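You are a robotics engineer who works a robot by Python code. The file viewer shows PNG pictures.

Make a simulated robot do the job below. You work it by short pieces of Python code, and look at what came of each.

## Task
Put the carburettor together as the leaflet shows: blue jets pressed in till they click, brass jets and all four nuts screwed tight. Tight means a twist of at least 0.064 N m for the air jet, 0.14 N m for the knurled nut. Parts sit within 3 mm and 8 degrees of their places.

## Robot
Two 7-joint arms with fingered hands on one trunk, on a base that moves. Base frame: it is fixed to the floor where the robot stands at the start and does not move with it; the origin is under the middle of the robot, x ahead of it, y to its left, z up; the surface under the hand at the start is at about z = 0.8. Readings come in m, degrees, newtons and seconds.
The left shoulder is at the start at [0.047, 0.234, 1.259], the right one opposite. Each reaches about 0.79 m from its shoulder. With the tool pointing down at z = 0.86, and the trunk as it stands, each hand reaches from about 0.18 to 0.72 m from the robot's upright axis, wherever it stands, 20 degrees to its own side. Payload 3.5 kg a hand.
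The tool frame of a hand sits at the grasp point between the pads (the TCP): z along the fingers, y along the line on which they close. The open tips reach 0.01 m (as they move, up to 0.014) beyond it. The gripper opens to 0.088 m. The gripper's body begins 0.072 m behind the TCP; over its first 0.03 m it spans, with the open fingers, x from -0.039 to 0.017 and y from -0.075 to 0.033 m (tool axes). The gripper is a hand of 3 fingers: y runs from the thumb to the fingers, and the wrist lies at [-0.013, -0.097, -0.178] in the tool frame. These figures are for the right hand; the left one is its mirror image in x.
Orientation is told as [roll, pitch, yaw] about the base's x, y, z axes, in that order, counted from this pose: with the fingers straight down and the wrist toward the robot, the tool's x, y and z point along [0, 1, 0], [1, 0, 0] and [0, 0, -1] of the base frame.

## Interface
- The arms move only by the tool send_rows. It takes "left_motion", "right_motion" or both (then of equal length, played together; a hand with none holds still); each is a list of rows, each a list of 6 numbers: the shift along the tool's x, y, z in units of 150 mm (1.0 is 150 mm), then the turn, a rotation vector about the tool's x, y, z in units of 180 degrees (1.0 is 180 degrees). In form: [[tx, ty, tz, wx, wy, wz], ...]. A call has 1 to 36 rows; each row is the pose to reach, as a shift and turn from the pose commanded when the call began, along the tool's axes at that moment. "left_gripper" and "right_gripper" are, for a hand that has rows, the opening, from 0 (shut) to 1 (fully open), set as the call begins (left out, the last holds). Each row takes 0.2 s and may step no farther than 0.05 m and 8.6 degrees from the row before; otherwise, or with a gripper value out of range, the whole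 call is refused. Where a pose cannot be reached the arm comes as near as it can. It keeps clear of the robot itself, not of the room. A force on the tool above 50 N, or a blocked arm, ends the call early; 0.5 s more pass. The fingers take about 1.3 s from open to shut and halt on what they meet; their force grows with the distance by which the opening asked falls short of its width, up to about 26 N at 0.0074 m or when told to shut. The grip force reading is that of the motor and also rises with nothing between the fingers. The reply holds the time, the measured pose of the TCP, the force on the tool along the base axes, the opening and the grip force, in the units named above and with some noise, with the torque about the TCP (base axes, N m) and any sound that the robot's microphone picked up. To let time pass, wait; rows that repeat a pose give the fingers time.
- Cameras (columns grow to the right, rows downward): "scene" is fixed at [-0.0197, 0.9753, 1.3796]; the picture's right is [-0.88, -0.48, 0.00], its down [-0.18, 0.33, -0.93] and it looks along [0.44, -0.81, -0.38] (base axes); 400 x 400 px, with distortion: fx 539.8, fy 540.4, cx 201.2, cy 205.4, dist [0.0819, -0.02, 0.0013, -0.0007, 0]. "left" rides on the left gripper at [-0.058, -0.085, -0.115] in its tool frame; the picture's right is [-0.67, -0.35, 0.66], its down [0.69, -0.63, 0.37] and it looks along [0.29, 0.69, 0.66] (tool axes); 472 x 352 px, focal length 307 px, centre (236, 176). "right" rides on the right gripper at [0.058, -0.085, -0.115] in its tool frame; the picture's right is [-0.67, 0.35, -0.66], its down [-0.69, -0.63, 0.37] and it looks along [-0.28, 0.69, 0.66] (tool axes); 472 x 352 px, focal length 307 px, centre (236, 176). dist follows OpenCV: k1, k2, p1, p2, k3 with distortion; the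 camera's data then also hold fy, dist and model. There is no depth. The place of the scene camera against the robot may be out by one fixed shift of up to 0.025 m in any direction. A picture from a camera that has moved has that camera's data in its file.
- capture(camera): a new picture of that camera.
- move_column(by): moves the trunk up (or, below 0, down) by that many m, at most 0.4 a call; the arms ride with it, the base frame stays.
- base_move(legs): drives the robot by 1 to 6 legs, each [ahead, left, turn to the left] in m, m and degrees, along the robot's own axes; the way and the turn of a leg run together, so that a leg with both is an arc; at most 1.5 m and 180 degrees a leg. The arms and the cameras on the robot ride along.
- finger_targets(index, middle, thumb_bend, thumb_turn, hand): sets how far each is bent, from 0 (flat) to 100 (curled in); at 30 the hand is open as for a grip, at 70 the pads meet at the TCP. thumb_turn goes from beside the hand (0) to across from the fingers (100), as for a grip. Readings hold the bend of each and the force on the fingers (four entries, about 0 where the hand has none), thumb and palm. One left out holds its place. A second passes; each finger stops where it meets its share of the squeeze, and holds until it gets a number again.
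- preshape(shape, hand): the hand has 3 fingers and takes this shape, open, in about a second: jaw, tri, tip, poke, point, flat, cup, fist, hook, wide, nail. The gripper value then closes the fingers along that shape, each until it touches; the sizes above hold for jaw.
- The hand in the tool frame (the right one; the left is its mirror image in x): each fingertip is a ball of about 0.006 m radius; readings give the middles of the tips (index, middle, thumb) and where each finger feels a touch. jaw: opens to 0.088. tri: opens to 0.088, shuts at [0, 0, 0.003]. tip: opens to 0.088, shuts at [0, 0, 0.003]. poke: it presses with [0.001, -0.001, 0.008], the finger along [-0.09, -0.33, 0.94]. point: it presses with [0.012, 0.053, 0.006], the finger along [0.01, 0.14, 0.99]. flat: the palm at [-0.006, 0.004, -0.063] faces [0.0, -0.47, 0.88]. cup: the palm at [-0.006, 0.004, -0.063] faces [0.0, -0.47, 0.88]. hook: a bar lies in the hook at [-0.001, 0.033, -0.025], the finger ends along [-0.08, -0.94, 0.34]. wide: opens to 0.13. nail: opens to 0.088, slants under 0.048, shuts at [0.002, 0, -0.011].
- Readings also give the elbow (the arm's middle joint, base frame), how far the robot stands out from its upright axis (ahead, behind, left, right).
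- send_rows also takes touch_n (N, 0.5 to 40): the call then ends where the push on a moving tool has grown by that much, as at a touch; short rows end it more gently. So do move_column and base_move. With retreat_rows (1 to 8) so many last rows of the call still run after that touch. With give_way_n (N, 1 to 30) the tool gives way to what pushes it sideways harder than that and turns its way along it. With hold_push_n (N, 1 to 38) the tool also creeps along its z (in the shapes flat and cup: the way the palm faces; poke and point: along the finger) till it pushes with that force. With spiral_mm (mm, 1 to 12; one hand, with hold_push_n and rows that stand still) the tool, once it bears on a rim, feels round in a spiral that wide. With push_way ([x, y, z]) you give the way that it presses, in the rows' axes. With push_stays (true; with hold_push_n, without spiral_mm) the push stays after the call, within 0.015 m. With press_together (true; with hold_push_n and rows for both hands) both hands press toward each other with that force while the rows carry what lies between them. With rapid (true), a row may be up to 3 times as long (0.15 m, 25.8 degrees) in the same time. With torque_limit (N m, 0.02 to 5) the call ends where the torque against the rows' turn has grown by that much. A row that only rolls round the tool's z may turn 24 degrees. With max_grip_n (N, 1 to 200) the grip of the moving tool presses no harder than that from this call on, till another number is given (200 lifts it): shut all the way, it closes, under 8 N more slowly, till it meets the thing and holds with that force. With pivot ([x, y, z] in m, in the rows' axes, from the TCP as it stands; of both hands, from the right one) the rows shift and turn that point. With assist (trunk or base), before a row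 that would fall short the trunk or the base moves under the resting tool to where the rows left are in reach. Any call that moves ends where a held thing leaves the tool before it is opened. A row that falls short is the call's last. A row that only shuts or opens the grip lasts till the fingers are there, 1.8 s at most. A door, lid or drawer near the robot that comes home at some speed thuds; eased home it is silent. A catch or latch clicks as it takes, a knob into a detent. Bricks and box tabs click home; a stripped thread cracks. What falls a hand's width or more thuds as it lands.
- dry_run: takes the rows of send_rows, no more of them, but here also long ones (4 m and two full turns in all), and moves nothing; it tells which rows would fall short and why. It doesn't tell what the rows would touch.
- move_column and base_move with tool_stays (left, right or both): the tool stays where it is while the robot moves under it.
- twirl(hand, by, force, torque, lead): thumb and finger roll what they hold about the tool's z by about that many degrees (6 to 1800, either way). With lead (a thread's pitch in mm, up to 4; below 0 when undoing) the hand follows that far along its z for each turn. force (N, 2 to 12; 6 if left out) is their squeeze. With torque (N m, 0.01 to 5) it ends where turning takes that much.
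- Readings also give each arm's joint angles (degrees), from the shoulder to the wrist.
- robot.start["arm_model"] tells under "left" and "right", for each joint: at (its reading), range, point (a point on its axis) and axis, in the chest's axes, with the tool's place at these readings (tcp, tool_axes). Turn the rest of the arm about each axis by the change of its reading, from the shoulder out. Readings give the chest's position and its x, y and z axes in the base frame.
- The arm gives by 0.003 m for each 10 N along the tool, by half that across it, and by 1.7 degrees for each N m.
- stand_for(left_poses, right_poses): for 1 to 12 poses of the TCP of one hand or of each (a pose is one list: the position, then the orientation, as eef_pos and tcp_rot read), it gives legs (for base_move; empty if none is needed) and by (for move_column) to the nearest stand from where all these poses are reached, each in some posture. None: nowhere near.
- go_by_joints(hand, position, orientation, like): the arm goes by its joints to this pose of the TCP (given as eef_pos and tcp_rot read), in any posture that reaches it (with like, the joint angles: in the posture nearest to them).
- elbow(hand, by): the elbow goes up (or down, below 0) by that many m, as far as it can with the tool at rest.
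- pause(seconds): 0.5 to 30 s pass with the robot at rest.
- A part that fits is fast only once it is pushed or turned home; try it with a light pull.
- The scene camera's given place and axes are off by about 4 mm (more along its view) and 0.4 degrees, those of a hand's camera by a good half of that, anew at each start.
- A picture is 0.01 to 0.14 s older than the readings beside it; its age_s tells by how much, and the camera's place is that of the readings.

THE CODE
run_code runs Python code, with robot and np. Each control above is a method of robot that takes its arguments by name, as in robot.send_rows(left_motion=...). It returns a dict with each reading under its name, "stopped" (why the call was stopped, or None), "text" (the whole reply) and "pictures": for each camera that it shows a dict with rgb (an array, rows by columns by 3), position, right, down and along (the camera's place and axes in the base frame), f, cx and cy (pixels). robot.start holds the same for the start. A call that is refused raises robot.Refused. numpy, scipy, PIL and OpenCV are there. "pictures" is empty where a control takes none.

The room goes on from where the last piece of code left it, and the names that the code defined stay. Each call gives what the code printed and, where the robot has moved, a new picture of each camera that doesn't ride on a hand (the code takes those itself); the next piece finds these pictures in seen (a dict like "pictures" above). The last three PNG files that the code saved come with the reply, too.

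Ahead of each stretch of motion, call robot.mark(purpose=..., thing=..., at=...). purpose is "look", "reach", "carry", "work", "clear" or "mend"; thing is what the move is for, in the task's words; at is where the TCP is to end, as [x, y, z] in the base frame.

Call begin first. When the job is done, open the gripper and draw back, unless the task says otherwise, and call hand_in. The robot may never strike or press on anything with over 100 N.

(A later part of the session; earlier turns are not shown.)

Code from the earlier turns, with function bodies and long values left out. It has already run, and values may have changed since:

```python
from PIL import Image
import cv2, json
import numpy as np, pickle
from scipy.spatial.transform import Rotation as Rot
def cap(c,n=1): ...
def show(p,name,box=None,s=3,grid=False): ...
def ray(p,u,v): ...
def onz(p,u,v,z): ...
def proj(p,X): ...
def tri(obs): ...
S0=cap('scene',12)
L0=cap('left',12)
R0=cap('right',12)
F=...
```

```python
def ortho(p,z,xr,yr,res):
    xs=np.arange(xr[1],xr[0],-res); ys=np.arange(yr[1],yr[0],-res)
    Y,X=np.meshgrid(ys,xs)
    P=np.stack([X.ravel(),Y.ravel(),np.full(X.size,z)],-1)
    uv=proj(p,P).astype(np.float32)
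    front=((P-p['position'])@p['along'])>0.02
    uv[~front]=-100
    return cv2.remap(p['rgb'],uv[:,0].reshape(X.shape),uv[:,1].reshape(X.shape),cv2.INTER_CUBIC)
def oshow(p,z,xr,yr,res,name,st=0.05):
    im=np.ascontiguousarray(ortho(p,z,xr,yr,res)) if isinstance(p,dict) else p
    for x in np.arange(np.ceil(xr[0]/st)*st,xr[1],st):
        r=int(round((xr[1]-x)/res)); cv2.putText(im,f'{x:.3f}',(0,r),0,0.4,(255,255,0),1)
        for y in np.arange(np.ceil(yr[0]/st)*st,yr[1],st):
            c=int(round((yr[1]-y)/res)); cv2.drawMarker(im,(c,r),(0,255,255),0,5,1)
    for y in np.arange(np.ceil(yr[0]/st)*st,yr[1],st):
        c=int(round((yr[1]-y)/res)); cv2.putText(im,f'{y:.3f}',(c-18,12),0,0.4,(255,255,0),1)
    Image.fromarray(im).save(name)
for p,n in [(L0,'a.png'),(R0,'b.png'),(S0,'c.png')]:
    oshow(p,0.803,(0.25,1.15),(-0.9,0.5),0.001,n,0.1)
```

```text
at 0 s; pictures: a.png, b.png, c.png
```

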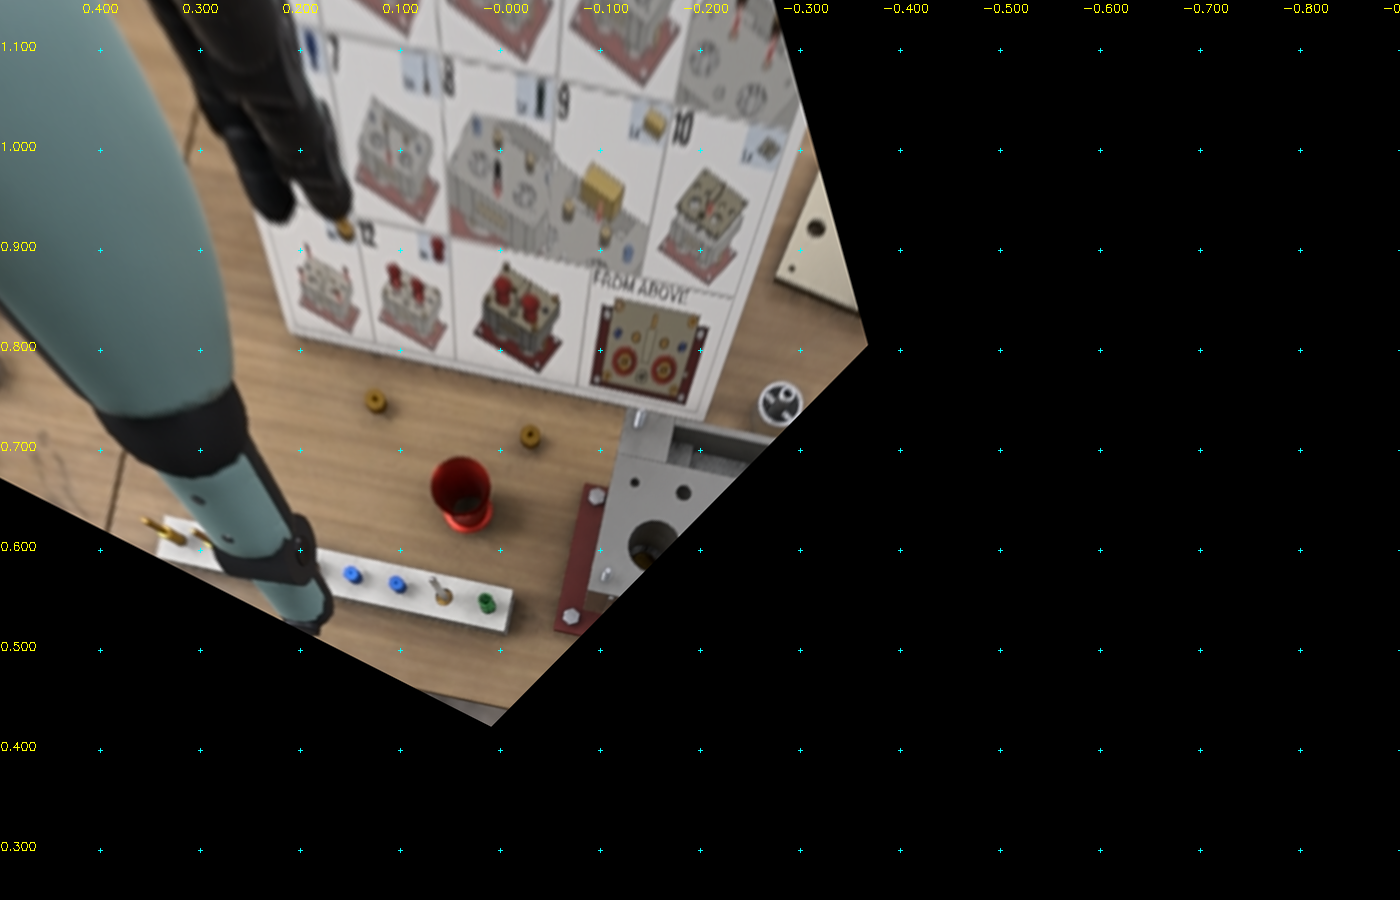

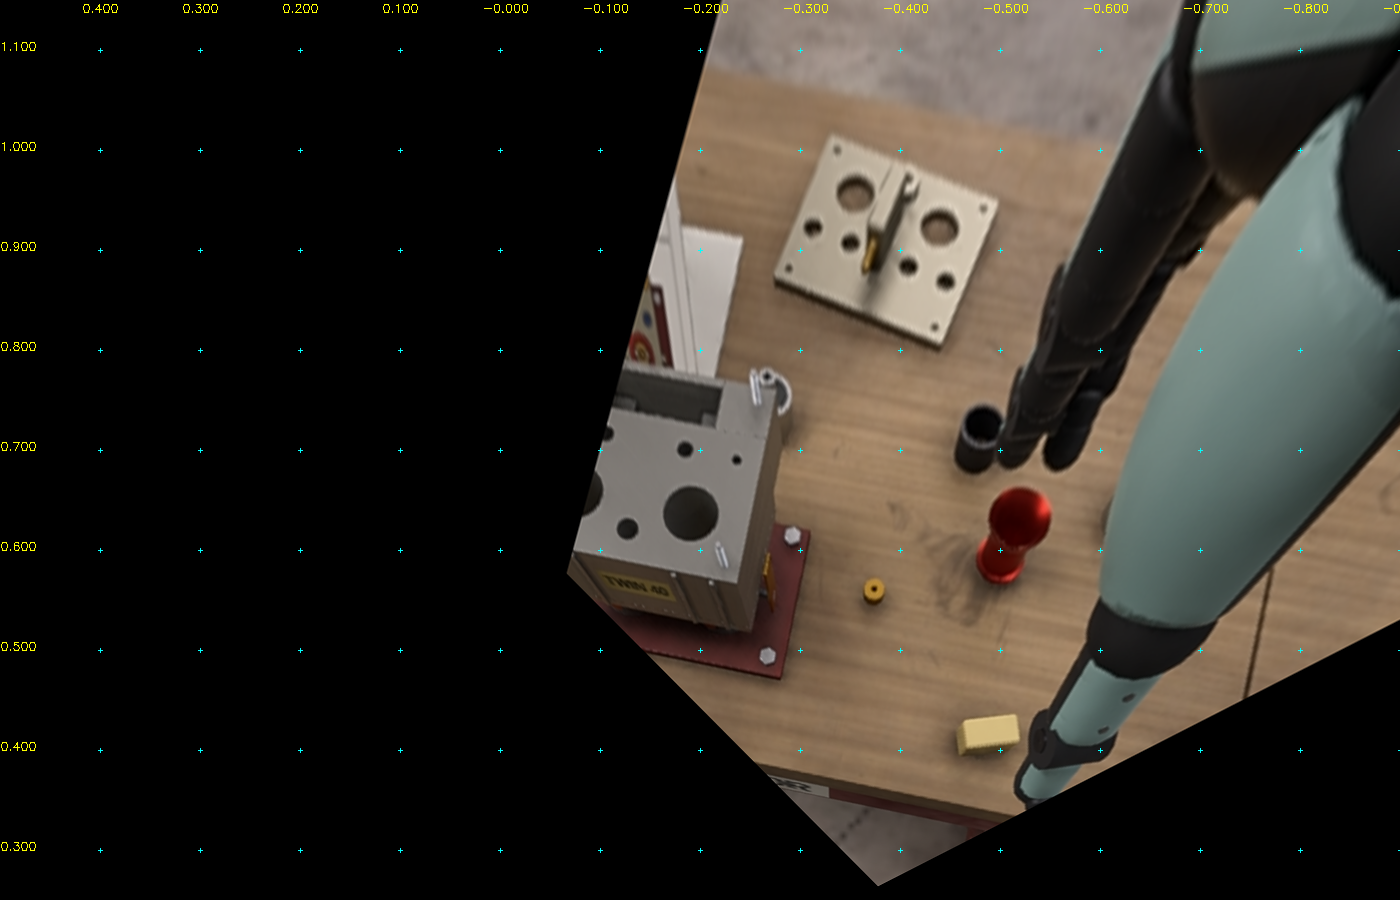

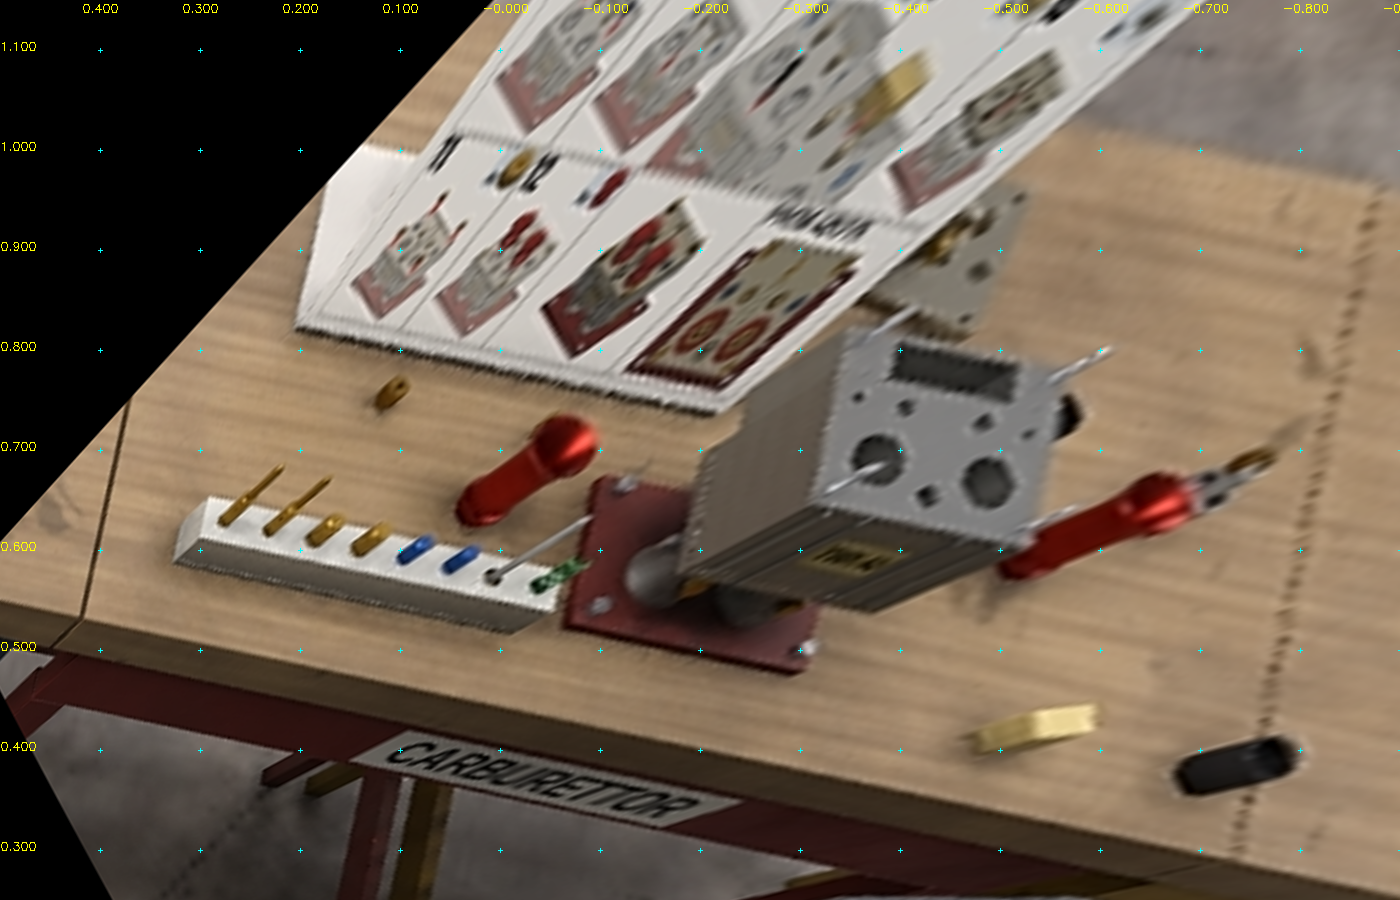

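```python
rs=[robot.capture(camera='right') for i in range(20)]
print(rs[0].keys())
print(rs[0]['text'])
for k in ['left_eef_pos','right_eef_pos','right_tcp_rot','left_tcp_rot','right_contact_force','robot x, y, heading']:
    if k in rs[0]:
        a=np.array([r[k] for r in rs]); print(k,a.mean(0),a.std(0))
a=np.array([r['pictures']['right']['position'] for r in rs]); print(a.mean(0),a.std(0))
def sf(l=None,r=None):
    kw={}
    if l: kw['left_poses']=l
    if r: kw['right_poses']=r
    x=robot.stand_for(**kw); return x.get('text') if isinstance(x,dict) else x
print(sf(r=[[0.695,-0.475,0.83,0,0,-12],[0.37,-0.69,0.83,0,0,-12],[0.733,-0.272,0.84,0,0,-12],[0.63,-0.63,0.84,0,0,-12],[0.56,-0.14,0.92,0,0,-12],[0.54,-0.22,0.92,0,0,-12]]))
for yaw in [-110,70,-20]:
    print(yaw,sf(r=[[0.905,-0.385,0.83,0,0,yaw]]))
```

```text
dict_keys(['stopped', 'text', 'taken', 'pictures'])
taken
[ 0.2444 -0.3302  1.2066] [0. 0. 0.]
legs: [[0.075, -0.075, 0.0]]
by: -0.2
-110 legs: [[0.3, 0.075, 0.0], [0.0, 0.0, 30.0]]
by: -0.2
70 legs: [[0.225, -0.225, 0.0], [0.0, 0.0, 30.0]]
by: -0.2
-20 legs: [[0.3, 0.0, 0.0]]
by: -0.2
at 0 s; pictures: scene
```

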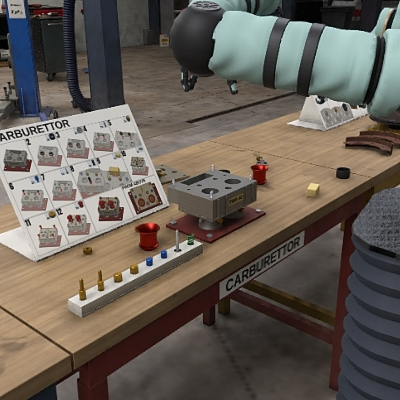

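```python
from scipy.optimize import least_squares
AM=robot.start['arm_model']
RT0=np.array([[0,1,0],[1,0,0],[0,0,-1.]]).T
def rpy2R(rpy): return Rot.from_euler('xyz',rpy,degrees=True).as_matrix()@RT0
def R2rpy(R): return Rot.from_matrix(R@RT0.T).as_euler('xyz',degrees=True)
def rv(v): return cv2.Rodrigues(np.asarray(v,float))[0]
def fk(h,q,chest=None):
    m=AM[h]; R=np.eye(3); t=np.zeros(3); pts=[];axs=[]
    for i in range(7):
        a=np.array(m['axis'][i]);a=a/np.linalg.norm(a); p=np.array(m['point'][i])
        pts.append(R@p+t); axs.append(R@a)
        Ri=rv(a*np.radians(q[i]-m['at'][i])); t=t+R@(p-Ri@p); R=R@Ri
    P=R@np.array(m['tcp'])+t; Rt=R@np.array(m['tool_axes']).T; pts=np.array(pts);axs=np.array(axs)
    if chest is not None:
        cp,cR=chest; P=cR@P+cp; Rt=cR@Rt; pts=pts@cR.T+cp; axs=axs@cR.T
    return P,Rt,pts,axs
def chest_of(r): return np.array(r['chest position']),np.array(r['chest axes']).T
def ik(h,P,R,chest,q0,iters=80):
    lo,hi=np.array(AM[h]['range']).T; q=np.array(q0,float)
    for it in range(iters):
        p,Rt,pts,axs=fk(h,q,chest)
        e=np.r_[P-p,0.2*Rot.from_matrix(R@Rt.T).as_rotvec()]
        if np.linalg.norm(e)<2e-4: break
        J=np.vstack([np.cross(axs,p-pts).T,0.2*axs.T])
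        W=np.ones(7)
        for _ in range(2):
            Jw=J*W; dq=W*(Jw.T@np.linalg.solve(Jw@Jw.T+4e-4*np.eye(6),e))
            bad=((q>=hi-3.01)&(dq>0))|((q<=lo+3.01)&(dq<0))
            if not bad.any(): break
            W[bad]=0
        s=np.abs(dq).max()
        if s>0.25: dq*=0.25/s
        q=np.clip(q+np.degrees(dq),lo+3,hi-3)
    return q,np.linalg.norm(e)
st=robot.start; ch=chest_of(st)
for h in ['left','right']:
    P,Rt,pts,axs=fk(h,st[h+'_joint angles'],ch); print(P,R2rpy(Rt)); print(pts)
import inspect
def rows_to(P0,R0,P1,R1):
    return list(R0.T@(np.array(P1)-P0)/0.15)+list(Rot.from_matrix(R0.T@R1).as_rotvec()/np.pi)
P0=np.array(st['right_eef_pos']);R0_=rpy2R(st['right_tcp_rot'])
for tgt in [[0.695,-0.475,0.83,-12],[0.37,-0.69,0.83,-40],[0.733,-0.272,0.84,-12],[0.63,-0.63,0.84,-30],[0.56,-0.14,0.92,-12]]:
    r=robot.dry_run(right_motion=[rows_to(P0,R0_,tgt[:3],rpy2R([0,0,tgt[3]]))]); print(tgt,r['text'])
```

```text
[0.4822 0.0081 1.1808] [ 0.0202 -0.0633 -0.0004]
[[0.0254 0.1722 1.2408]
 [0.0464 0.2333 1.2602]
 [0.1316 0.261  1.2711]
 [0.3386 0.2988 1.3028]
 [0.3727 0.2116 1.3239]
 [0.3852 0.0208 1.3585]
 [0.4184 0.0208 1.3146]]
[ 0.3278 -0.387   1.0945] [ 0.0205 -0.0648  0.0616]
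[[ 0.0254 -0.1738  1.2408]
 [ 0.0283 -0.2411  1.2408]
 [ 0.0239 -0.2907  1.3162]
 [ 0.0389 -0.4189  1.4853]
 [ 0.1127 -0.4263  1.4244]
 [ 0.2307 -0.3998  1.2722]
 [ 0.2638 -0.3998  1.2283]]
[0.695, -0.475, 0.83, -12] right hand would fall short: row 1 (row 1: the arm is stretched; short by 0.058 m and 1.0 degrees; the last pose is in reach with the trunk moved by -0.2 m; with assist the robot looks for a place from which the rows are in reach)
right fingertips at the last pose, as now bent (base frame): [[0.744, -0.479, 0.83], [0.742, -0.493, 0.829], [0.646, -0.464, 0.831]]
[0.37, -0.69, 0.83, -40] every row is in reach
right fingertips at the last pose, as now bent (base frame): [[0.411, -0.717, 0.829], [0.402, -0.728, 0.828], [0.332, -0.657, 0.83]]
[0.733, -0.272, 0.84, -12] right hand would fall short: row 1 (row 1: the arm is stretched; short by 0.048 m and 1.0 degrees; the last pose is in reach with the trunk moved by -0.15 m; with assist the robot looks for a place from which the rows are in reach)
right fingertips at the last pose, as now bent (base frame): [[0.782, -0.276, 0.84], [0.78, -0.29, 0.839], [0.684, -0.261, 0.841]]
[0.63, -0.63, 0.84, -30] right hand would fall short: row 1 (row 1: the arm is stretched; short by 0.065 m and 4.0 degrees; the last pose is in reach with the trunk moved by -0.25 m; with assist the robot looks for a place from which the rows are in reach)
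right fingertips at the last pose, as now bent (base frame): [[0.675, -0.649, 0.84], [0.669, -0.662, 0.839], [0.587, -0.604, 0.841]]
[0.56, -0.14, 0.92, -12] every row is in reach
right fingertips at the last pose, as now bent (base frame): [[0.608, -0.144, 0.92], [0.607, -0.158, 0.919], [0.511, -0.129, 0.92]]
at 0 s; pictures: scene
```

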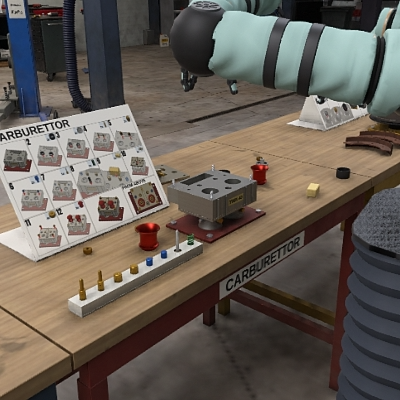

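```python
def ony(p,u,v,y):
    o,d=ray(p,u,v); return o+d*(y-o[1])/d[1]
for uv in [(352,228),(365,205),(385,190),(347,290),(344,330),(338,390),(370,247),(366,105),(399,120)]:
    o,d=ray(S0,*uv); t=-(o[:2]@d[:2])/(d[:2]@d[:2]); X=o+t*d
    print(uv,X,np.linalg.norm(X[:2]))
show(S0,'a.png',(180,150,400,400),4,grid=20)
show(R0,'b.png',(120,120,320,320),6,grid=10)
```

```text
(352, 228) [0.1742 0.036  0.959 ] 0.1779152423056413
(365, 205) [0.1574 0.0295 1.0061] 0.16015723869355838
(385, 190) [0.1284 0.0199 1.0372] 0.12989222791579633
(347, 290) [0.1709 0.0346 0.8269] 0.17436125498025593
(344, 330) [0.1684 0.0337 0.7352] 0.1717594195034023
(338, 390) [0.1677 0.0334 0.5869] 0.1709506336869694
(370, 247) [0.1404 0.0236 0.9226] 0.1424017758555111
(366, 105) [0.1752 0.0364 1.1877] 0.1789608484320901
(399, 120) [0.1223 0.0181 1.1639] 0.1235958264709103
at 0 s; pictures: a.png, b.png
```

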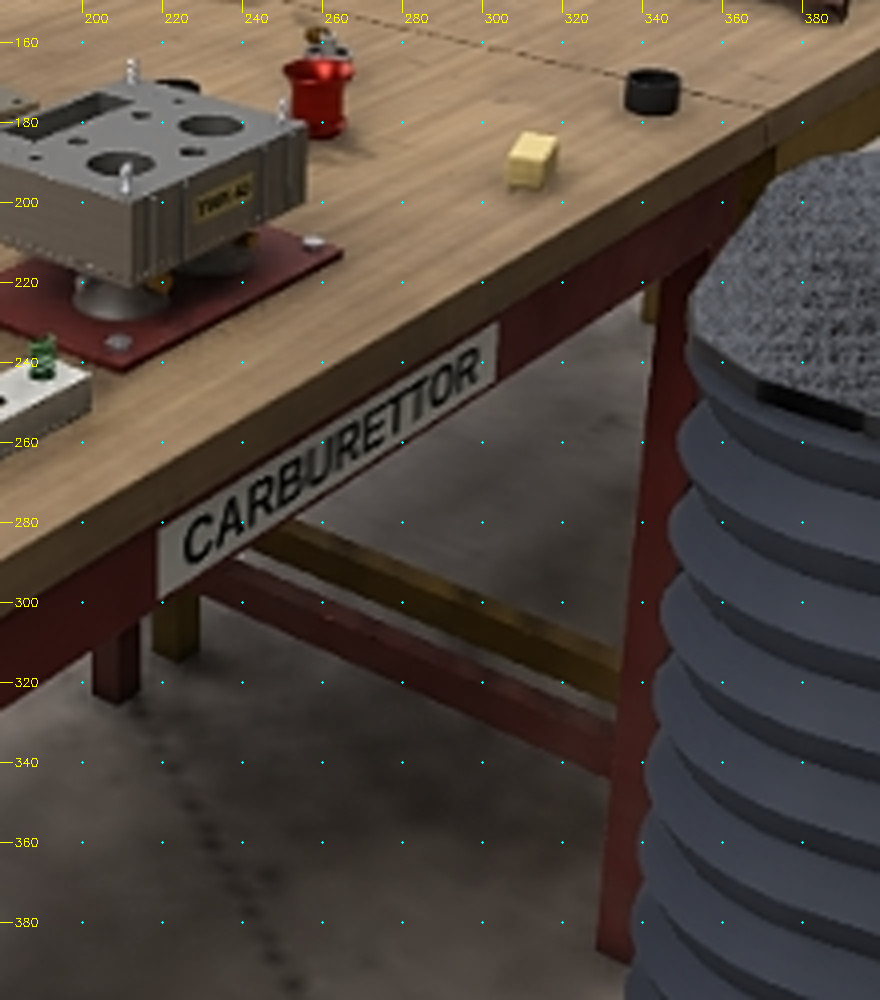

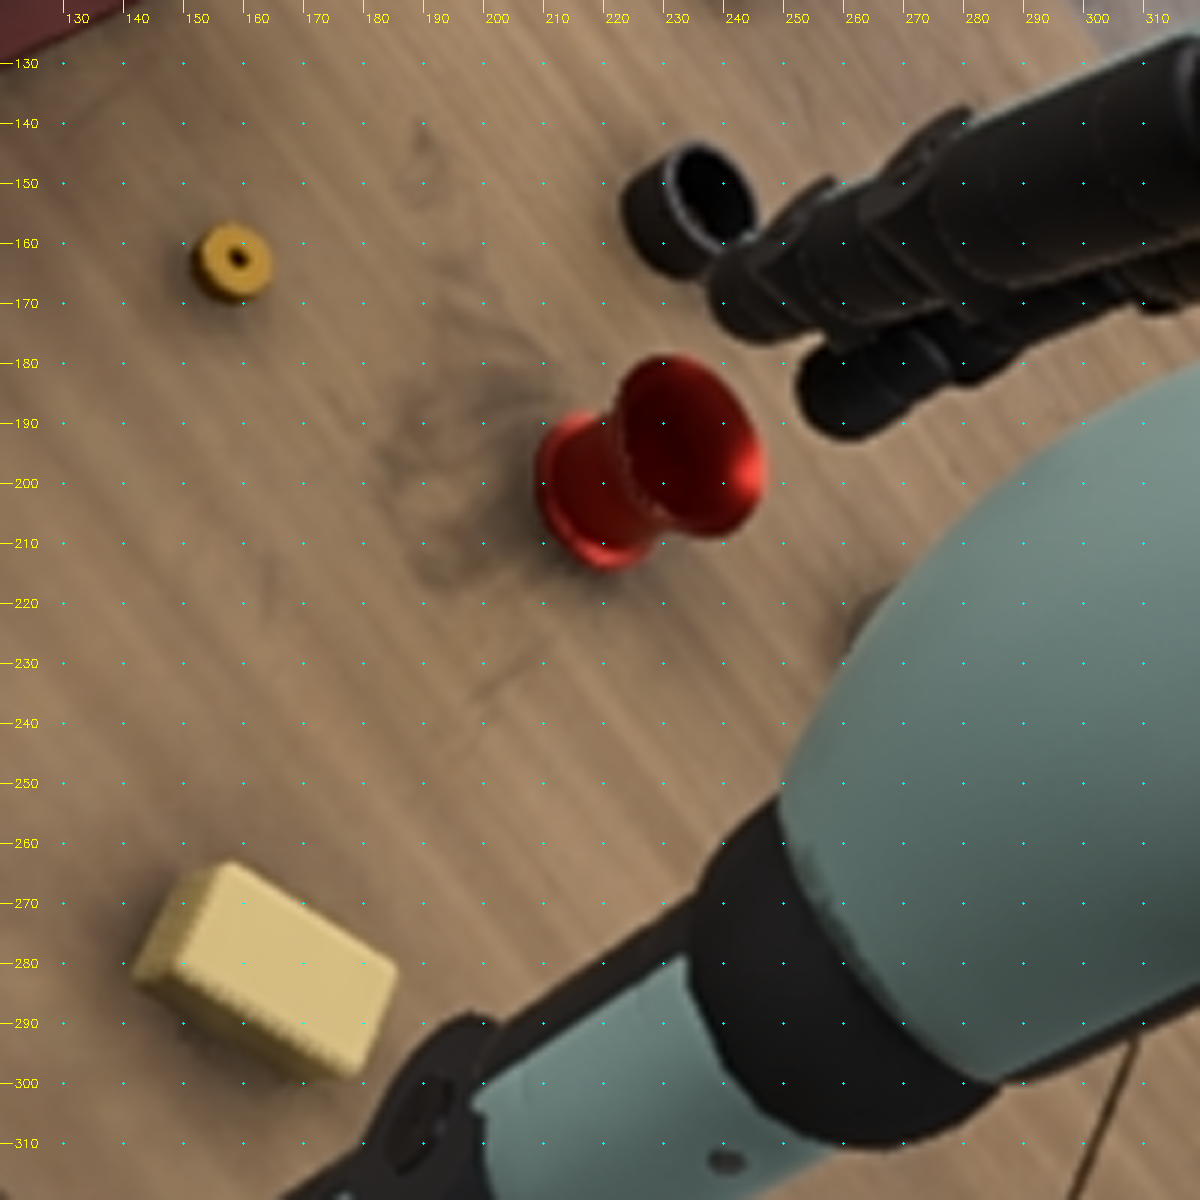

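```python
TH=-11.7
def Rz(a): return Rot.from_euler('z',a,degrees=True).as_matrix()
U=Rz(TH)[:,0];V=Rz(TH)[:,1]
ch0=chest_of(robot.start)
def chest_at(u,v,head,by):
    b=U*u+V*v; return b+Rz(head)@ch0[0]+[0,0,by],Rz(head)@ch0[1]
qseed={'right':[40,90,-40,110,60,-30,90],'left':[40,90,-40,110,60,-30,90]}
tg={'right':{'chokeA':[0.695,-0.475,0.825,-20],'chokeB':[0.37,-0.69,0.825,-40],'ventA':[0.733,-0.272,0.83,0],'ventB':[0.63,-0.63,0.83,-30],'boreL':[0.56,-0.135,0.915,0],'boreLup':[0.56,-0.135,0.99,0],'boreR':[0.54,-0.225,0.915,0],'nut4':[0.68,-0.73,0.812,-35],'float':[0.41,-0.48,0.82,5],'cover':[0.905,-0.385,0.83,-110]},
'left':{'tube':[0.6,0.31,0.86,-12],'spring':[0.54,0.01,0.84,-12],'wellR':[0.59,-0.22,0.93,-40],'idleR':[0.583,-0.26,0.92,-40],'idleRup':[0.583,-0.26,0.97,-40],'nut1':[0.744,0.122,0.812,-12],'nut2':[0.705,-0.03,0.812,-12]}}
for u,v,by in [(0.12,-0.1,-0.1),(0.15,-0.1,-0.08),(0.15,-0.1,-0.15),(0.2,-0.1,-0.05)]:
    print(u,v,by); ch=chest_at(u,v,TH,by)
    for h in tg:
        for k,t in tg[h].items():
            q,e=ik(h,np.array(t[:3]),rpy2R([0,0,t[3]]),ch,qseed[h]); pts=fk(h,q,ch)[2]
            print('  ',h,k,np.round(q),round(e,3),'sh-wr',round(np.linalg.norm(pts[5]-pts[1]),3),'elb',np.round(pts[3],2))
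```

```text
0.12 -0.1 -0.1
   right chokeA [ 65.  39. -64.  61.  63. -64.  70.] 0.0 sh-wr 0.536 elb [ 0.33 -0.53  1.06]
   right chokeB [ 18.  99. -50. 114.  49. -48. 100.] 0.0 sh-wr 0.37 elb [ 0.06 -0.66  1.17]
   right ventA [ 75.  14. -67.  43.  66. -58.  56.] 0.0 sh-wr 0.567 elb [ 0.38 -0.4   1.06]
   right ventB [ 58.  57. -62.  66.  68. -59.  67.] 0.0 sh-wr 0.523 elb [ 0.26 -0.6   1.08]
   right boreL [  77.   19.  -69.   97.   72. -106.  111.] 0.0 sh-wr 0.432 elb [ 0.38 -0.42  1.08]
   right boreLup [  87.   22.  -67.   99.   85. -109.  114.] 0.0 sh-wr 0.427 elb [ 0.39 -0.42  1.14]
   right boreR [  71.   35.  -67.  112.   73. -103.  109.] 0.0 sh-wr 0.377 elb [ 0.35 -0.51  1.08]
   right nut4 [ 69.  35. -75.   5. 102. -40.  20.] 0.025 sh-wr 0.589 elb [ 0.34 -0.51  1.06]
   right float [ 30.  84. -56. 129.  47. -51.  71.] 0.0 sh-wr 0.305 elb [ 0.11 -0.66  1.11]
   right cover [ 84.   3. -60.   7.  57. -80. 145.] 0.193 sh-wr 0.59 elb [ 0.39 -0.33  1.1 ]
   left tube [ 31. 104. -62. 101.  94. -20.  20.] 0.0 sh-wr 0.418 elb [0.28 0.39 1.2 ]
   left spring [ 41.  67. -59. 130.  54. -87. 102.] 0.0 sh-wr 0.299 elb [0.38 0.32 1.06]
   left wellR [ 75.  38. -67. 101.  74. -81.  76.] 0.0 sh-wr 0.418 elb [0.48 0.14 1.1 ]
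   left idleR [ 76.  30. -68.  95.  72. -81.  78.] 0.0 sh-wr 0.439 elb [0.49 0.1  1.09]
   left idleRup [ 82.  32. -66.  96.  80. -85.  79.] 0.0 sh-wr 0.435 elb [0.49 0.1  1.13]
   left nut1 [ 54.  64. -65.  77.  72. -46.  48.] 0.0 sh-wr 0.494 elb [0.41 0.29 1.08]
   left nut2 [ 57.  50. -64.  87.  58. -67.  77.] 0.0 sh-wr 0.465 elb [0.44 0.23 1.05]
0.15 -0.1 -0.08
   right chokeA [ 61.  42. -64.  70.  59. -66.  77.] 0.0 sh-wr 0.514 elb [ 0.34 -0.55  1.06]
   right chokeB [ 11. 100. -49. 116.  39. -45. 108.] 0.0 sh-wr 0.359 elb [ 0.08 -0.67  1.2 ]
   right ventA [ 70.  18. -68.  56.  60. -62.  66.] 0.0 sh-wr 0.546 elb [ 0.4  -0.43  1.07]
   right ventB [ 53.  60. -61.  75.  63. -59.  73.] 0.0 sh-wr 0.502 elb [ 0.27 -0.62  1.09]
   right boreL [  73.   18.  -70.  102.   70. -110.  117.] 0.0 sh-wr 0.414 elb [ 0.4  -0.43  1.07]
   right boreLup [  84.   21.  -68.  105.   84. -113.  121.] 0.0 sh-wr 0.405 elb [ 0.42 -0.43  1.14]
   right boreR [  67.   34.  -68.  117.   70. -108.  114.] 0.0 sh-wr 0.356 elb [ 0.37 -0.51  1.08]
   right nut4 [ 66.  37. -60.  11.  86. -41.  23.] 0.005 sh-wr 0.59 elb [ 0.36 -0.53  1.08]
   right float [ 23.  84. -55. 132.  39. -51.  75.] 0.0 sh-wr 0.293 elb [ 0.12 -0.67  1.12]
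   right cover [ 83.   2. -60.   8.  58. -82. 147.] 0.174 sh-wr 0.59 elb [ 0.42 -0.34  1.11]
   left tube [ 25. 106. -62. 104.  83. -13.  27.] 0.0 sh-wr 0.405 elb [0.3  0.38 1.23]
   left spring [ 35.  67. -58. 134.  49. -88. 104.] 0.0 sh-wr 0.283 elb [0.39 0.32 1.06]
   left wellR [ 71.  38. -67. 107.  70. -83.  82.] 0.0 sh-wr 0.395 elb [0.51 0.14 1.1 ]
   left idleR [ 73.  31. -69. 101.  68. -84.  83.] 0.0 sh-wr 0.417 elb [0.51 0.1  1.09]
   left idleRup [ 79.  33. -67. 103.  77. -88.  85.] 0.0 sh-wr 0.41 elb [0.52 0.1  1.13]
   left nut1 [ 49.  67. -64.  84.  65. -45.  54.] 0.0 sh-wr 0.475 elb [0.43 0.3  1.09]
   left nut2 [ 52.  52. -63.  93.  54. -68.  81.] 0.0 sh-wr 0.445 elb [0.46 0.24 1.05]
0.15 -0.1 -0.15
   right chokeA [ 66.  47. -63.  77.  67. -74.  79.] 0.0 sh-wr 0.495 elb [ 0.34 -0.57  1.03]
   right chokeB [ 17. 113. -50. 122.  50. -42. 104.] 0.0 sh-wr 0.333 elb [ 0.07 -0.65  1.19]
   right ventA [ 76.  23. -67.  64.  68. -71.  69.] 0.0 sh-wr 0.529 elb [ 0.4  -0.45  1.03]
   right ventB [ 59.  66. -60.  81.  72. -67.  74.] 0.0 sh-wr 0.483 elb [ 0.26 -0.64  1.06]
   right boreL [  84.   21.  -68.  105.   84. -113.  121.] 0.0 sh-wr 0.405 elb [ 0.42 -0.43  1.07]
   right boreLup [  95.   25.  -66.  104.   96. -114.  121.] 0.0 sh-wr 0.408 elb [ 0.42 -0.43  1.14]
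   right boreR [  78.   38.  -67.  119.   84. -110.  118.] 0.0 sh-wr 0.346 elb [ 0.38 -0.52  1.07]
   right nut4 [ 66.  50. -61.  34.  82. -54.  41.] 0.0 sh-wr 0.578 elb [ 0.33 -0.58  1.04]
   right float [ 30.  94. -52. 139.  52. -52.  75.] 0.0 sh-wr 0.258 elb [ 0.11 -0.67  1.11]
   right cover [ 85.   8. -57.  19.  60. -95. 152.] 0.164 sh-wr 0.588 elb [ 0.42 -0.36  1.06]
   left tube [ 29. 116. -61. 109. 107. -18.  11.] 0.0 sh-wr 0.389 elb [0.28 0.37 1.2 ]
   left spring [ 45.  74. -56. 141.  64. -93. 108.] 0.0 sh-wr 0.252 elb [0.4  0.33 1.04]
   left wellR [ 80.  41. -65. 109.  82. -88.  83.] 0.0 sh-wr 0.388 elb [0.52 0.14 1.08]
   left idleR [ 81.  34. -66. 104.  80. -89.  85.] 0.0 sh-wr 0.409 elb [0.52 0.1  1.08]
   left idleRup [ 87.  35. -65. 103.  88. -92.  86.] 0.0 sh-wr 0.41 elb [0.52 0.1  1.11]
   left nut1 [ 54.  73. -62.  91.  74. -53.  55.] 0.0 sh-wr 0.453 elb [0.42 0.31 1.06]
   left nut2 [ 58.  57. -62. 100.  64. -75.  83.] 0.0 sh-wr 0.421 elb [0.47 0.25 1.03]
0.2 -0.1 -0.05
   right chokeA [ 53.  46. -63.  83.  52. -69.  86.] 0.0 sh-wr 0.479 elb [ 0.35 -0.58  1.07]
   right chokeB [  2. 101. -51. 119.  22. -43. 122.] 0.0 sh-wr 0.346 elb [ 0.11 -0.68  1.23]
   right ventA [ 64.  22. -69.  70.  53. -67.  77.] 0.0 sh-wr 0.513 elb [ 0.43 -0.47  1.07]
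   right ventB [ 45.  65. -59.  86.  55. -59.  82.] 0.0 sh-wr 0.469 elb [ 0.28 -0.65  1.11]
   right boreL [  65.   15.  -72.  109.   67. -119.  125.] 0.0 sh-wr 0.389 elb [ 0.43 -0.43  1.06]
   right boreLup [  80.   19.  -70.  113.   84. -122.  133.] 0.0 sh-wr 0.373 elb [ 0.46 -0.43  1.14]
   right boreR [  59.   32.  -70.  124.   66. -116.  121.] 0.0 sh-wr 0.327 elb [ 0.4  -0.52  1.06]
   right nut4 [ 54.  53. -63.  46.  70. -43.  52.] 0.0 sh-wr 0.563 elb [ 0.34 -0.61  1.1 ]
   right float [ 11.  84. -54. 135.  25. -50.  81.] 0.0 sh-wr 0.278 elb [ 0.14 -0.68  1.14]
   right cover [ 77.   5. -58.  19.  57. -92. 155.] 0.145 sh-wr 0.588 elb [ 0.46 -0.37  1.12]
   left tube [ -3. 108. -44. 108.  22.  -5.  82.] 0.0 sh-wr 0.393 elb [0.33 0.37 1.26]
   left spring [ 24.  66. -59. 138.  38. -90. 106.] 0.0 sh-wr 0.262 elb [0.4  0.32 1.07]
   left wellR [ 65.  38. -69. 116.  64. -90.  90.] 0.0 sh-wr 0.359 elb [0.55 0.14 1.1 ]
   left idleR [ 66.  30. -70. 110.  63. -91.  92.] 0.0 sh-wr 0.384 elb [0.55 0.1  1.09]
   left idleRup [ 73.  32. -69. 113.  72. -94.  95.] 0.0 sh-wr 0.372 elb [0.56 0.1  1.13]
   left nut1 [ 40.  70. -62.  93.  54. -43.  63.] 0.0 sh-wr 0.446 elb [0.45 0.31 1.11]
   left nut2 [ 44.  53. -62. 102.  46. -70.  88.] 0.0 sh-wr 0.415 elb [0.48 0.25 1.06]
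at 0 s; pictures: none, as the robot has not moved
```

```python
PICS={'L0':L0,'R0':R0,'S0':S0}
STATE={'r':robot.start}
def brief(r,hands=('left','right')):
    print('t',r.get('time'),'stopped',r.get('stopped'))
    for h in hands:
        print(h,'pos',r[h+'_eef_pos'],'rot',r[h+'_tcp_rot'],'F',r[h+'_contact_force'],'M',r[h+'_moment'],'open',r[h+'_opening'],'gf',r[h+'_gripper_force'],'q',np.round(r[h+'_joint angles']))
def snap(name,c,n=6):
    p=cap(c,n); p['cam']=c
    if c!='scene':
        p['tcp']=np.array(STATE['r'][c+'_eef_pos']); p['rot']=np.array(STATE['r'][c+'_tcp_rot']); p['tips']=np.array(STATE['r'][c+'_fingertips'])
    PICS[name]=p; return p
for p,c in [(L0,'left'),(R0,'right')]:
    p['cam']=c;p['tcp']=np.array(robot.start[c+'_eef_pos']);p['rot']=np.array(robot.start[c+'_tcp_rot']);p['tips']=np.array(robot.start[c+'_fingertips'])
S0['cam']='scene'
b=U*0.15+V*-0.10; leg=Rz(-TH/2)@b
robot.mark(purpose='reach',thing='black choke tube',at=[0.37,-0.575,0.99])
r=robot.base_move(legs=[[float(leg[0]),float(leg[1]),TH]]); STATE['r']=r
print(r['text'])
snap('L1','left');snap('R1','right')
r=robot.move_column(by=-0.1); STATE['r']=r
print(r['text'])
snap('L2','left');snap('R2','right')
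show(PICS['L1'],'a.png',grid=20);show(PICS['L2'],'b.png',grid=20);show(PICS['R1'],'c.png',grid=20)
```

```text
time: 2.1
left_eef_pos: [0.6022, -0.2144, 1.1786]
left_tcp_rot: [0.2, 0.2, -11.5]
left_contact_force: [0.5, -0.4, 0.3]
left_moment: [-0.01, -0.02, -0.01]
left_opening: 0.0877
left_gripper_force: 0.1
left_shape: jaw
left_bend: [30.0, 30.0, 30.0, 97.0]
left_finger forces: [0.0, 0.0, 0.1, 0.0, 0.1, 0.0]
left_fingertips: [[-0.0048, 0.0496, 0.002], [0.0089, 0.0501, 0.0034], [-0.0004, -0.0496, 0.0008]]
left_joint angles: [94.5, 37.4, -62.0, 102.8, 102.5, -118.3, 120.8]
left_elbow: [0.5167, 0.1022, 1.305]
right_eef_pos: [0.3715, -0.5708, 1.091]
right_tcp_rot: [0.2, 0.2, -11.6]
right_contact_force: [-0.1, 0.4, 0.0]
right_moment: [-0.04, 0.02, 0.01]
right_opening: 0.0874
right_gripper_force: 0.1
right_shape: jaw
right_bend: [30.0, 30.0, 30.0, 97.0]
right_finger forces: [0.0, 0.2, 0.0, 0.1, 0.1, 0.1]
right_fingertips: [[0.0055, 0.0494, 0.0021], [-0.0094, 0.0497, 0.0031], [-0.0004, -0.0498, 0.0009]]
right_joint angles: [8.3, 147.0, -33.9, 139.3, 54.2, -8.8, 86.8]
right_elbow: [0.0776, -0.5415, 1.4843]
trunk travel left (down, up): [-0.316, 0.138]
robot x, y, heading: [0.1269, -0.125, -11.4]
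stands out: [0.55, 0.253, 0.354, 0.493]
chest position: [0.1138, -0.1245, 1.242]
chest axes: [[0.978, -0.201, -0.0553], [0.2014, 0.9795, 0.0022], [0.0537, -0.0132, 0.9985]]
time: 3.9
left_eef_pos: [0.6008, -0.2128, 1.0791]
left_tcp_rot: [0.4, 0.0, -11.6]
left_contact_force: [-0.8, -0.3, -0.3]
left_moment: [-0.01, 0.01, -0.01]
left_opening: 0.0877
left_gripper_force: 0.0
left_shape: jaw
left_bend: [30.0, 30.0, 30.0, 97.0]
left_finger forces: [0.0, 0.0, 0.0, 0.0, 0.0, 0.0]
left_fingertips: [[-0.0048, 0.0496, 0.002], [0.0089, 0.0501, 0.0034], [-0.0004, -0.0496, 0.0008]]
left_joint angles: [118.1, 45.5, -82.4, 109.5, 106.4, -99.2, 122.3]
left_elbow: [0.5199, 0.1042, 1.2832]
right_eef_pos: [0.3709, -0.5691, 0.9867]
right_tcp_rot: [0.1, 1.2, -11.4]
right_contact_force: [-0.4, 0.0, 0.4]
right_moment: [0.02, 0.03, 0.0]
right_opening: 0.0874
right_gripper_force: 0.0
right_shape: jaw
right_bend: [30.0, 30.0, 30.0, 97.0]
right_finger forces: [0.1, 0.1, 0.1, 0.1, 0.1, 0.1]
right_fingertips: [[0.0055, 0.0494, 0.0021], [-0.0094, 0.0497, 0.0031], [-0.0004, -0.0498, 0.0009]]
right_joint angles: [27.0, 147.2, -46.8, 144.0, 69.8, -11.6, 67.9]
right_elbow: [0.0739, -0.545, 1.3748]
trunk travel left (down, up): [-0.216, 0.238]
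robot x, y, heading: [0.1268, -0.1248, -11.4]
stands out: [0.548, 0.253, 0.36, 0.498]
chest position: [0.1414, -0.1287, 1.1394]
chest axes: [[0.9682, -0.1989, -0.1518], [0.2014, 0.9795, 0.0006], [0.1485, -0.0311, 0.9884]]
at 4 s; pictures: scene, a.png, b.png, c.png
```

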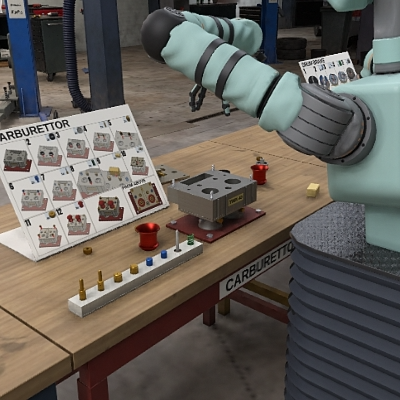

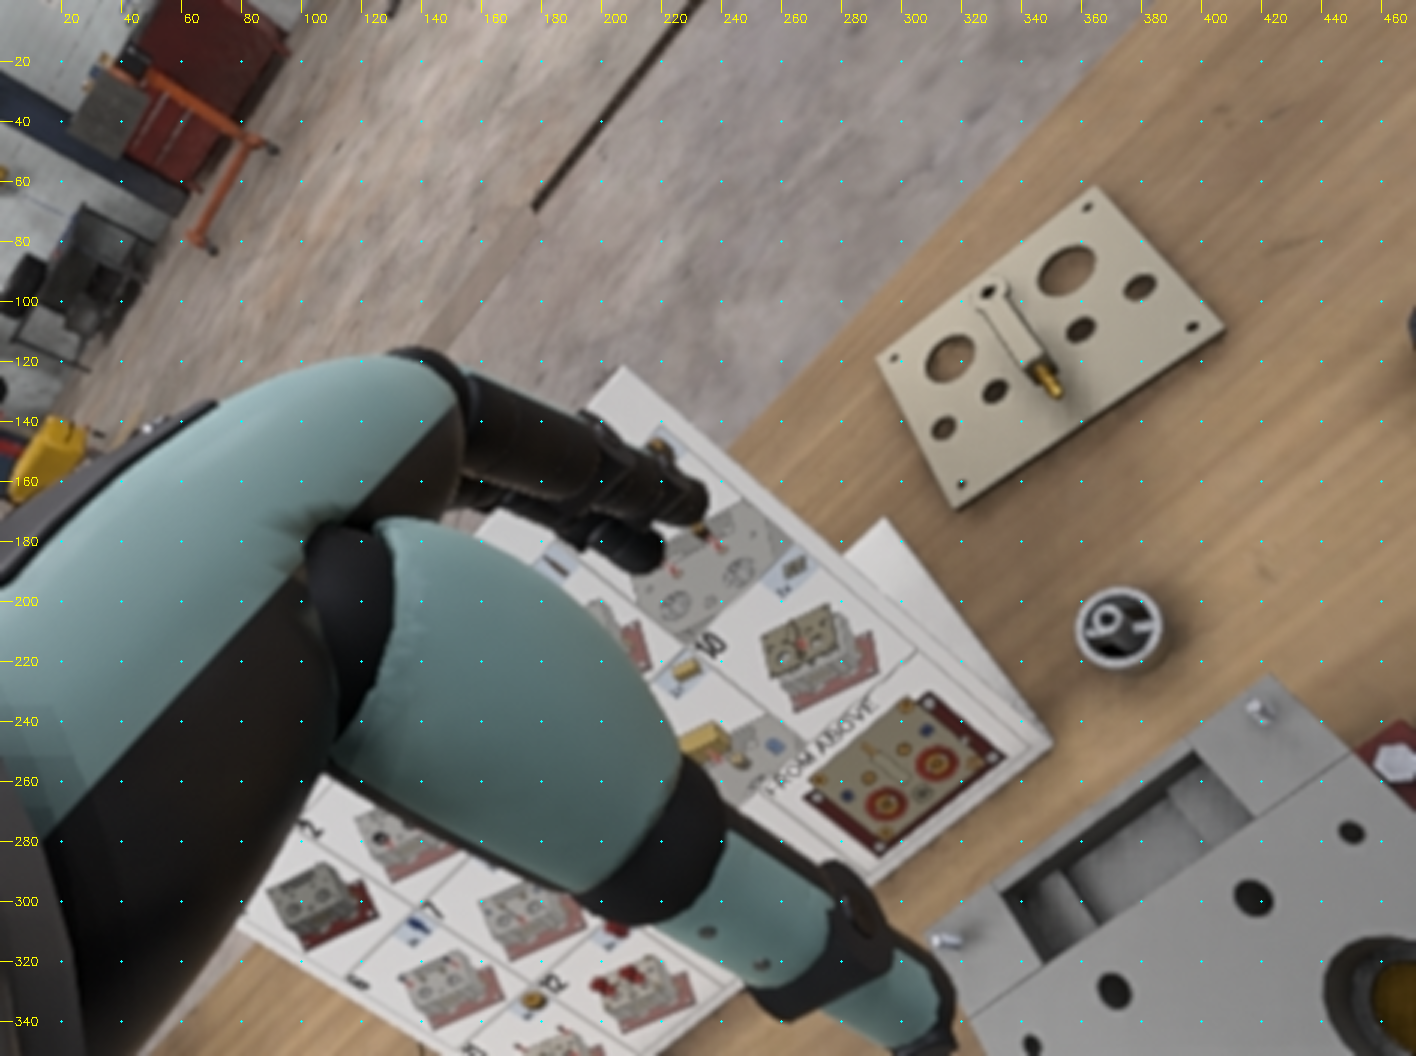

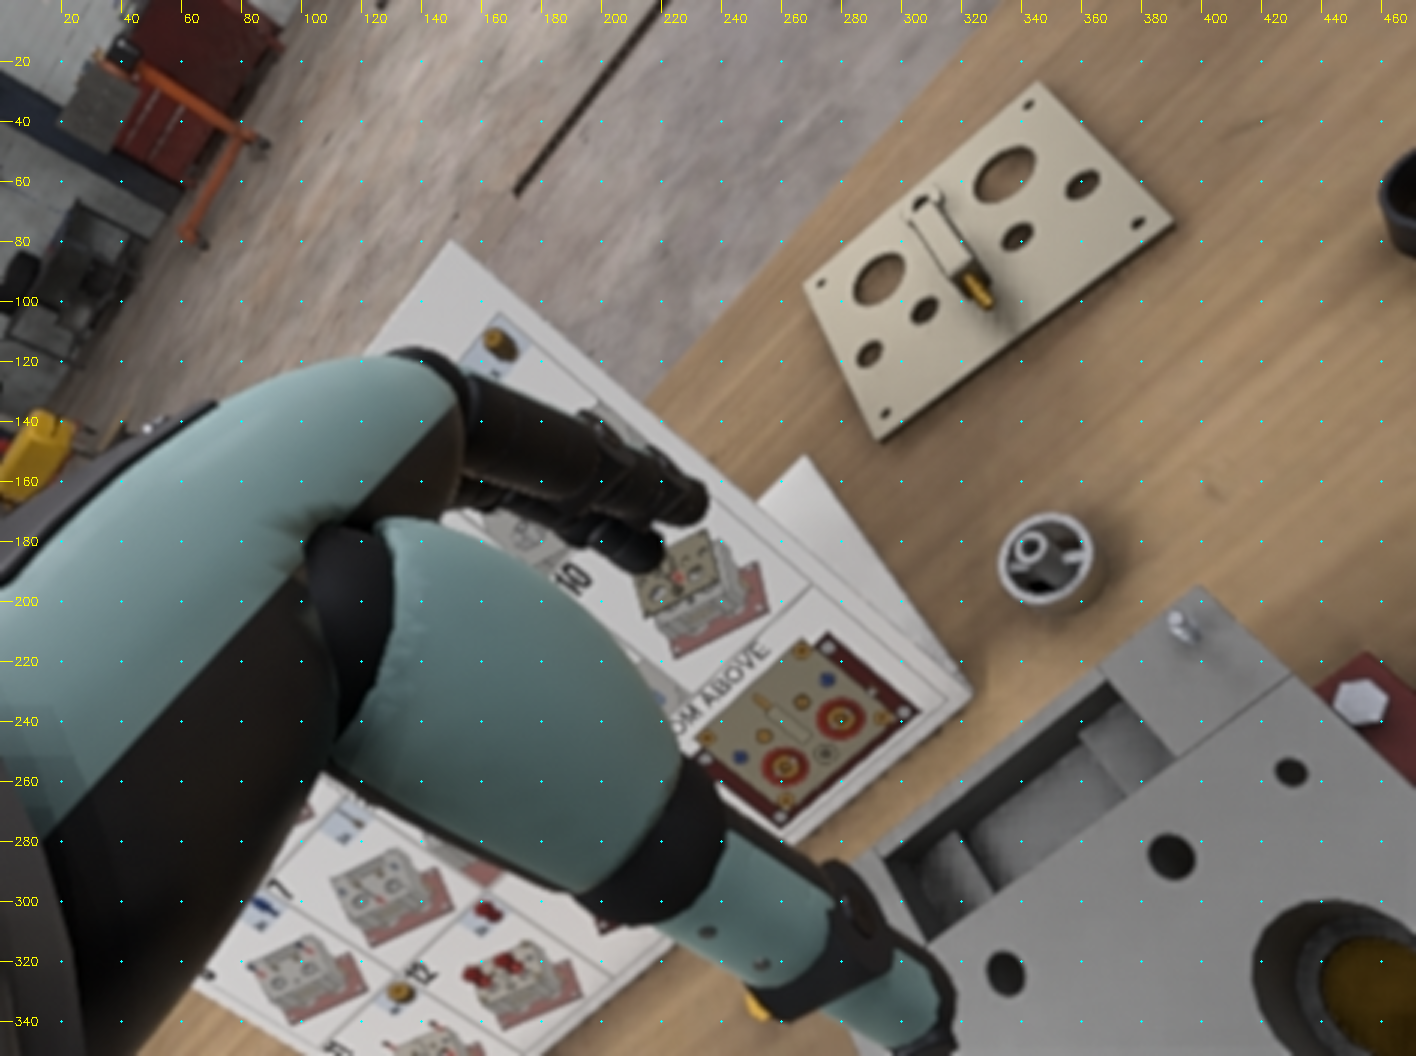

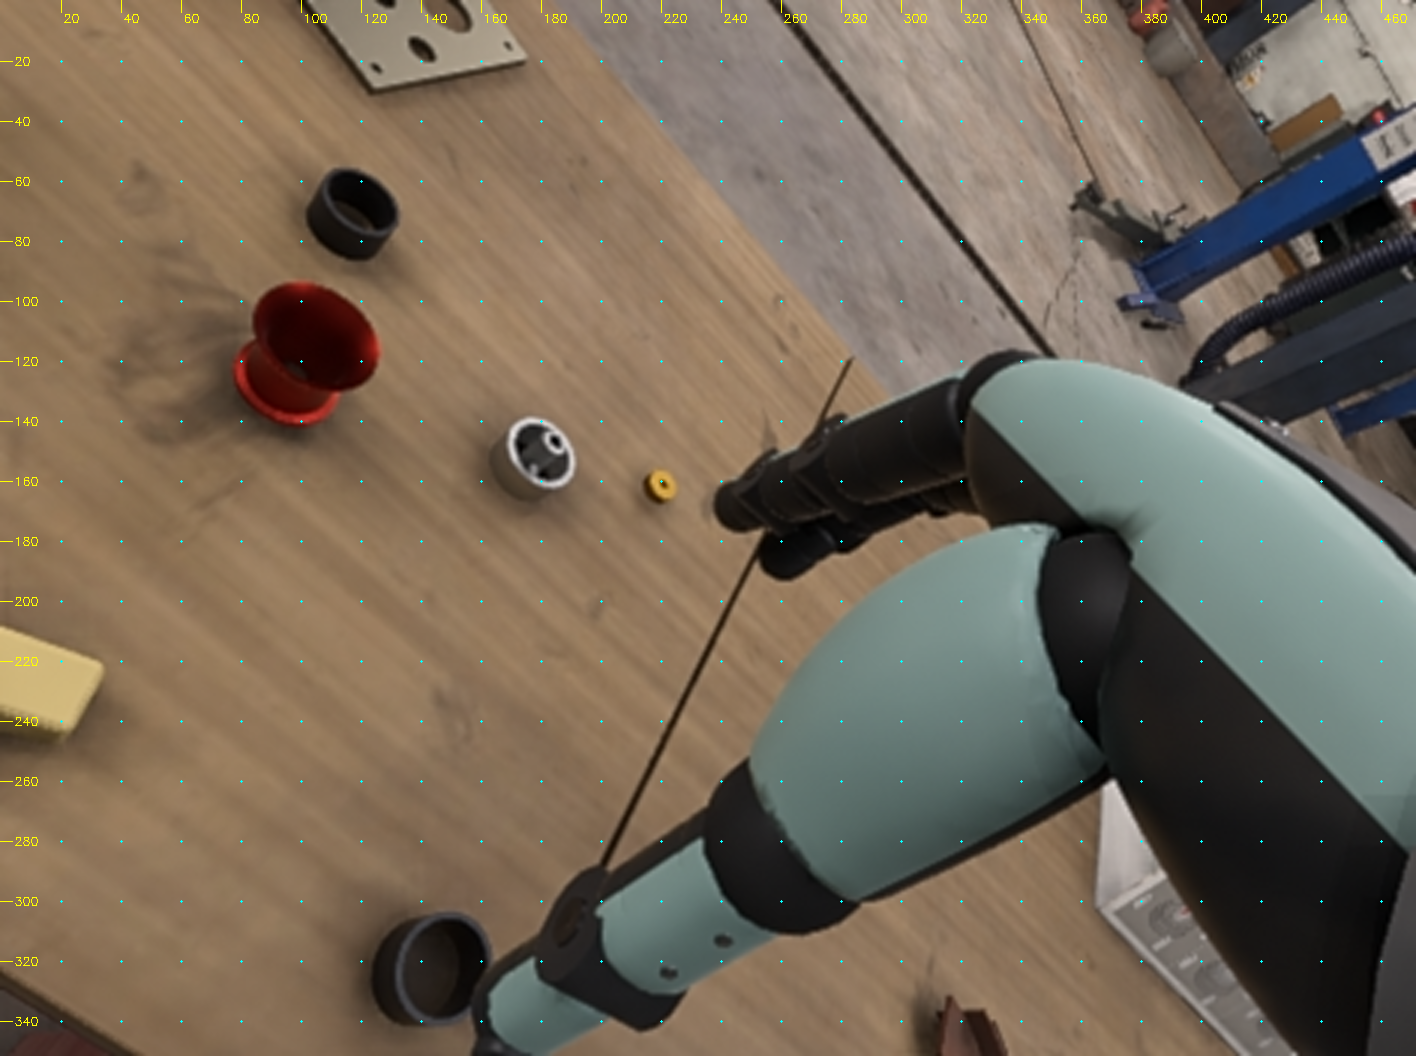

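```python
for k,p in PICS.items():
    if p['cam']=='scene': continue
    R=rpy2R(p['rot']); Rc=np.array([p['right'],p['down'],p['along']]).T
    print(k,R.T@(p['position']-p['tcp']),Rot.from_matrix(R.T@Rc).as_rotvec(degrees=True))
show(PICS['L2'],'a.png',(220,160,400,290),8,grid=10)
show(PICS['R2'],'b.png',grid=20)
show(PICS['L2'],'c.png',(272,180,472,352),7,grid=10)
```

```text
L0 [-0.0574 -0.0843 -0.1155] [ -41.6513  -46.8613 -130.7865]
R0 [ 0.0575 -0.0858 -0.1139] [-41.7365  47.0765 130.6322]
L1 [-0.059  -0.0845 -0.114 ] [ -41.4246  -46.9362 -130.7665]
R1 [ 0.0565 -0.0868 -0.1143] [-41.6067  46.8801 130.8341]
L2 [-0.0573 -0.0847 -0.1156] [ -41.3693  -46.8838 -130.9485]
R2 [ 0.0561 -0.0853 -0.114 ] [-41.6756  46.783  130.9867]
at 4 s; pictures: a.png, b.png, c.png
```

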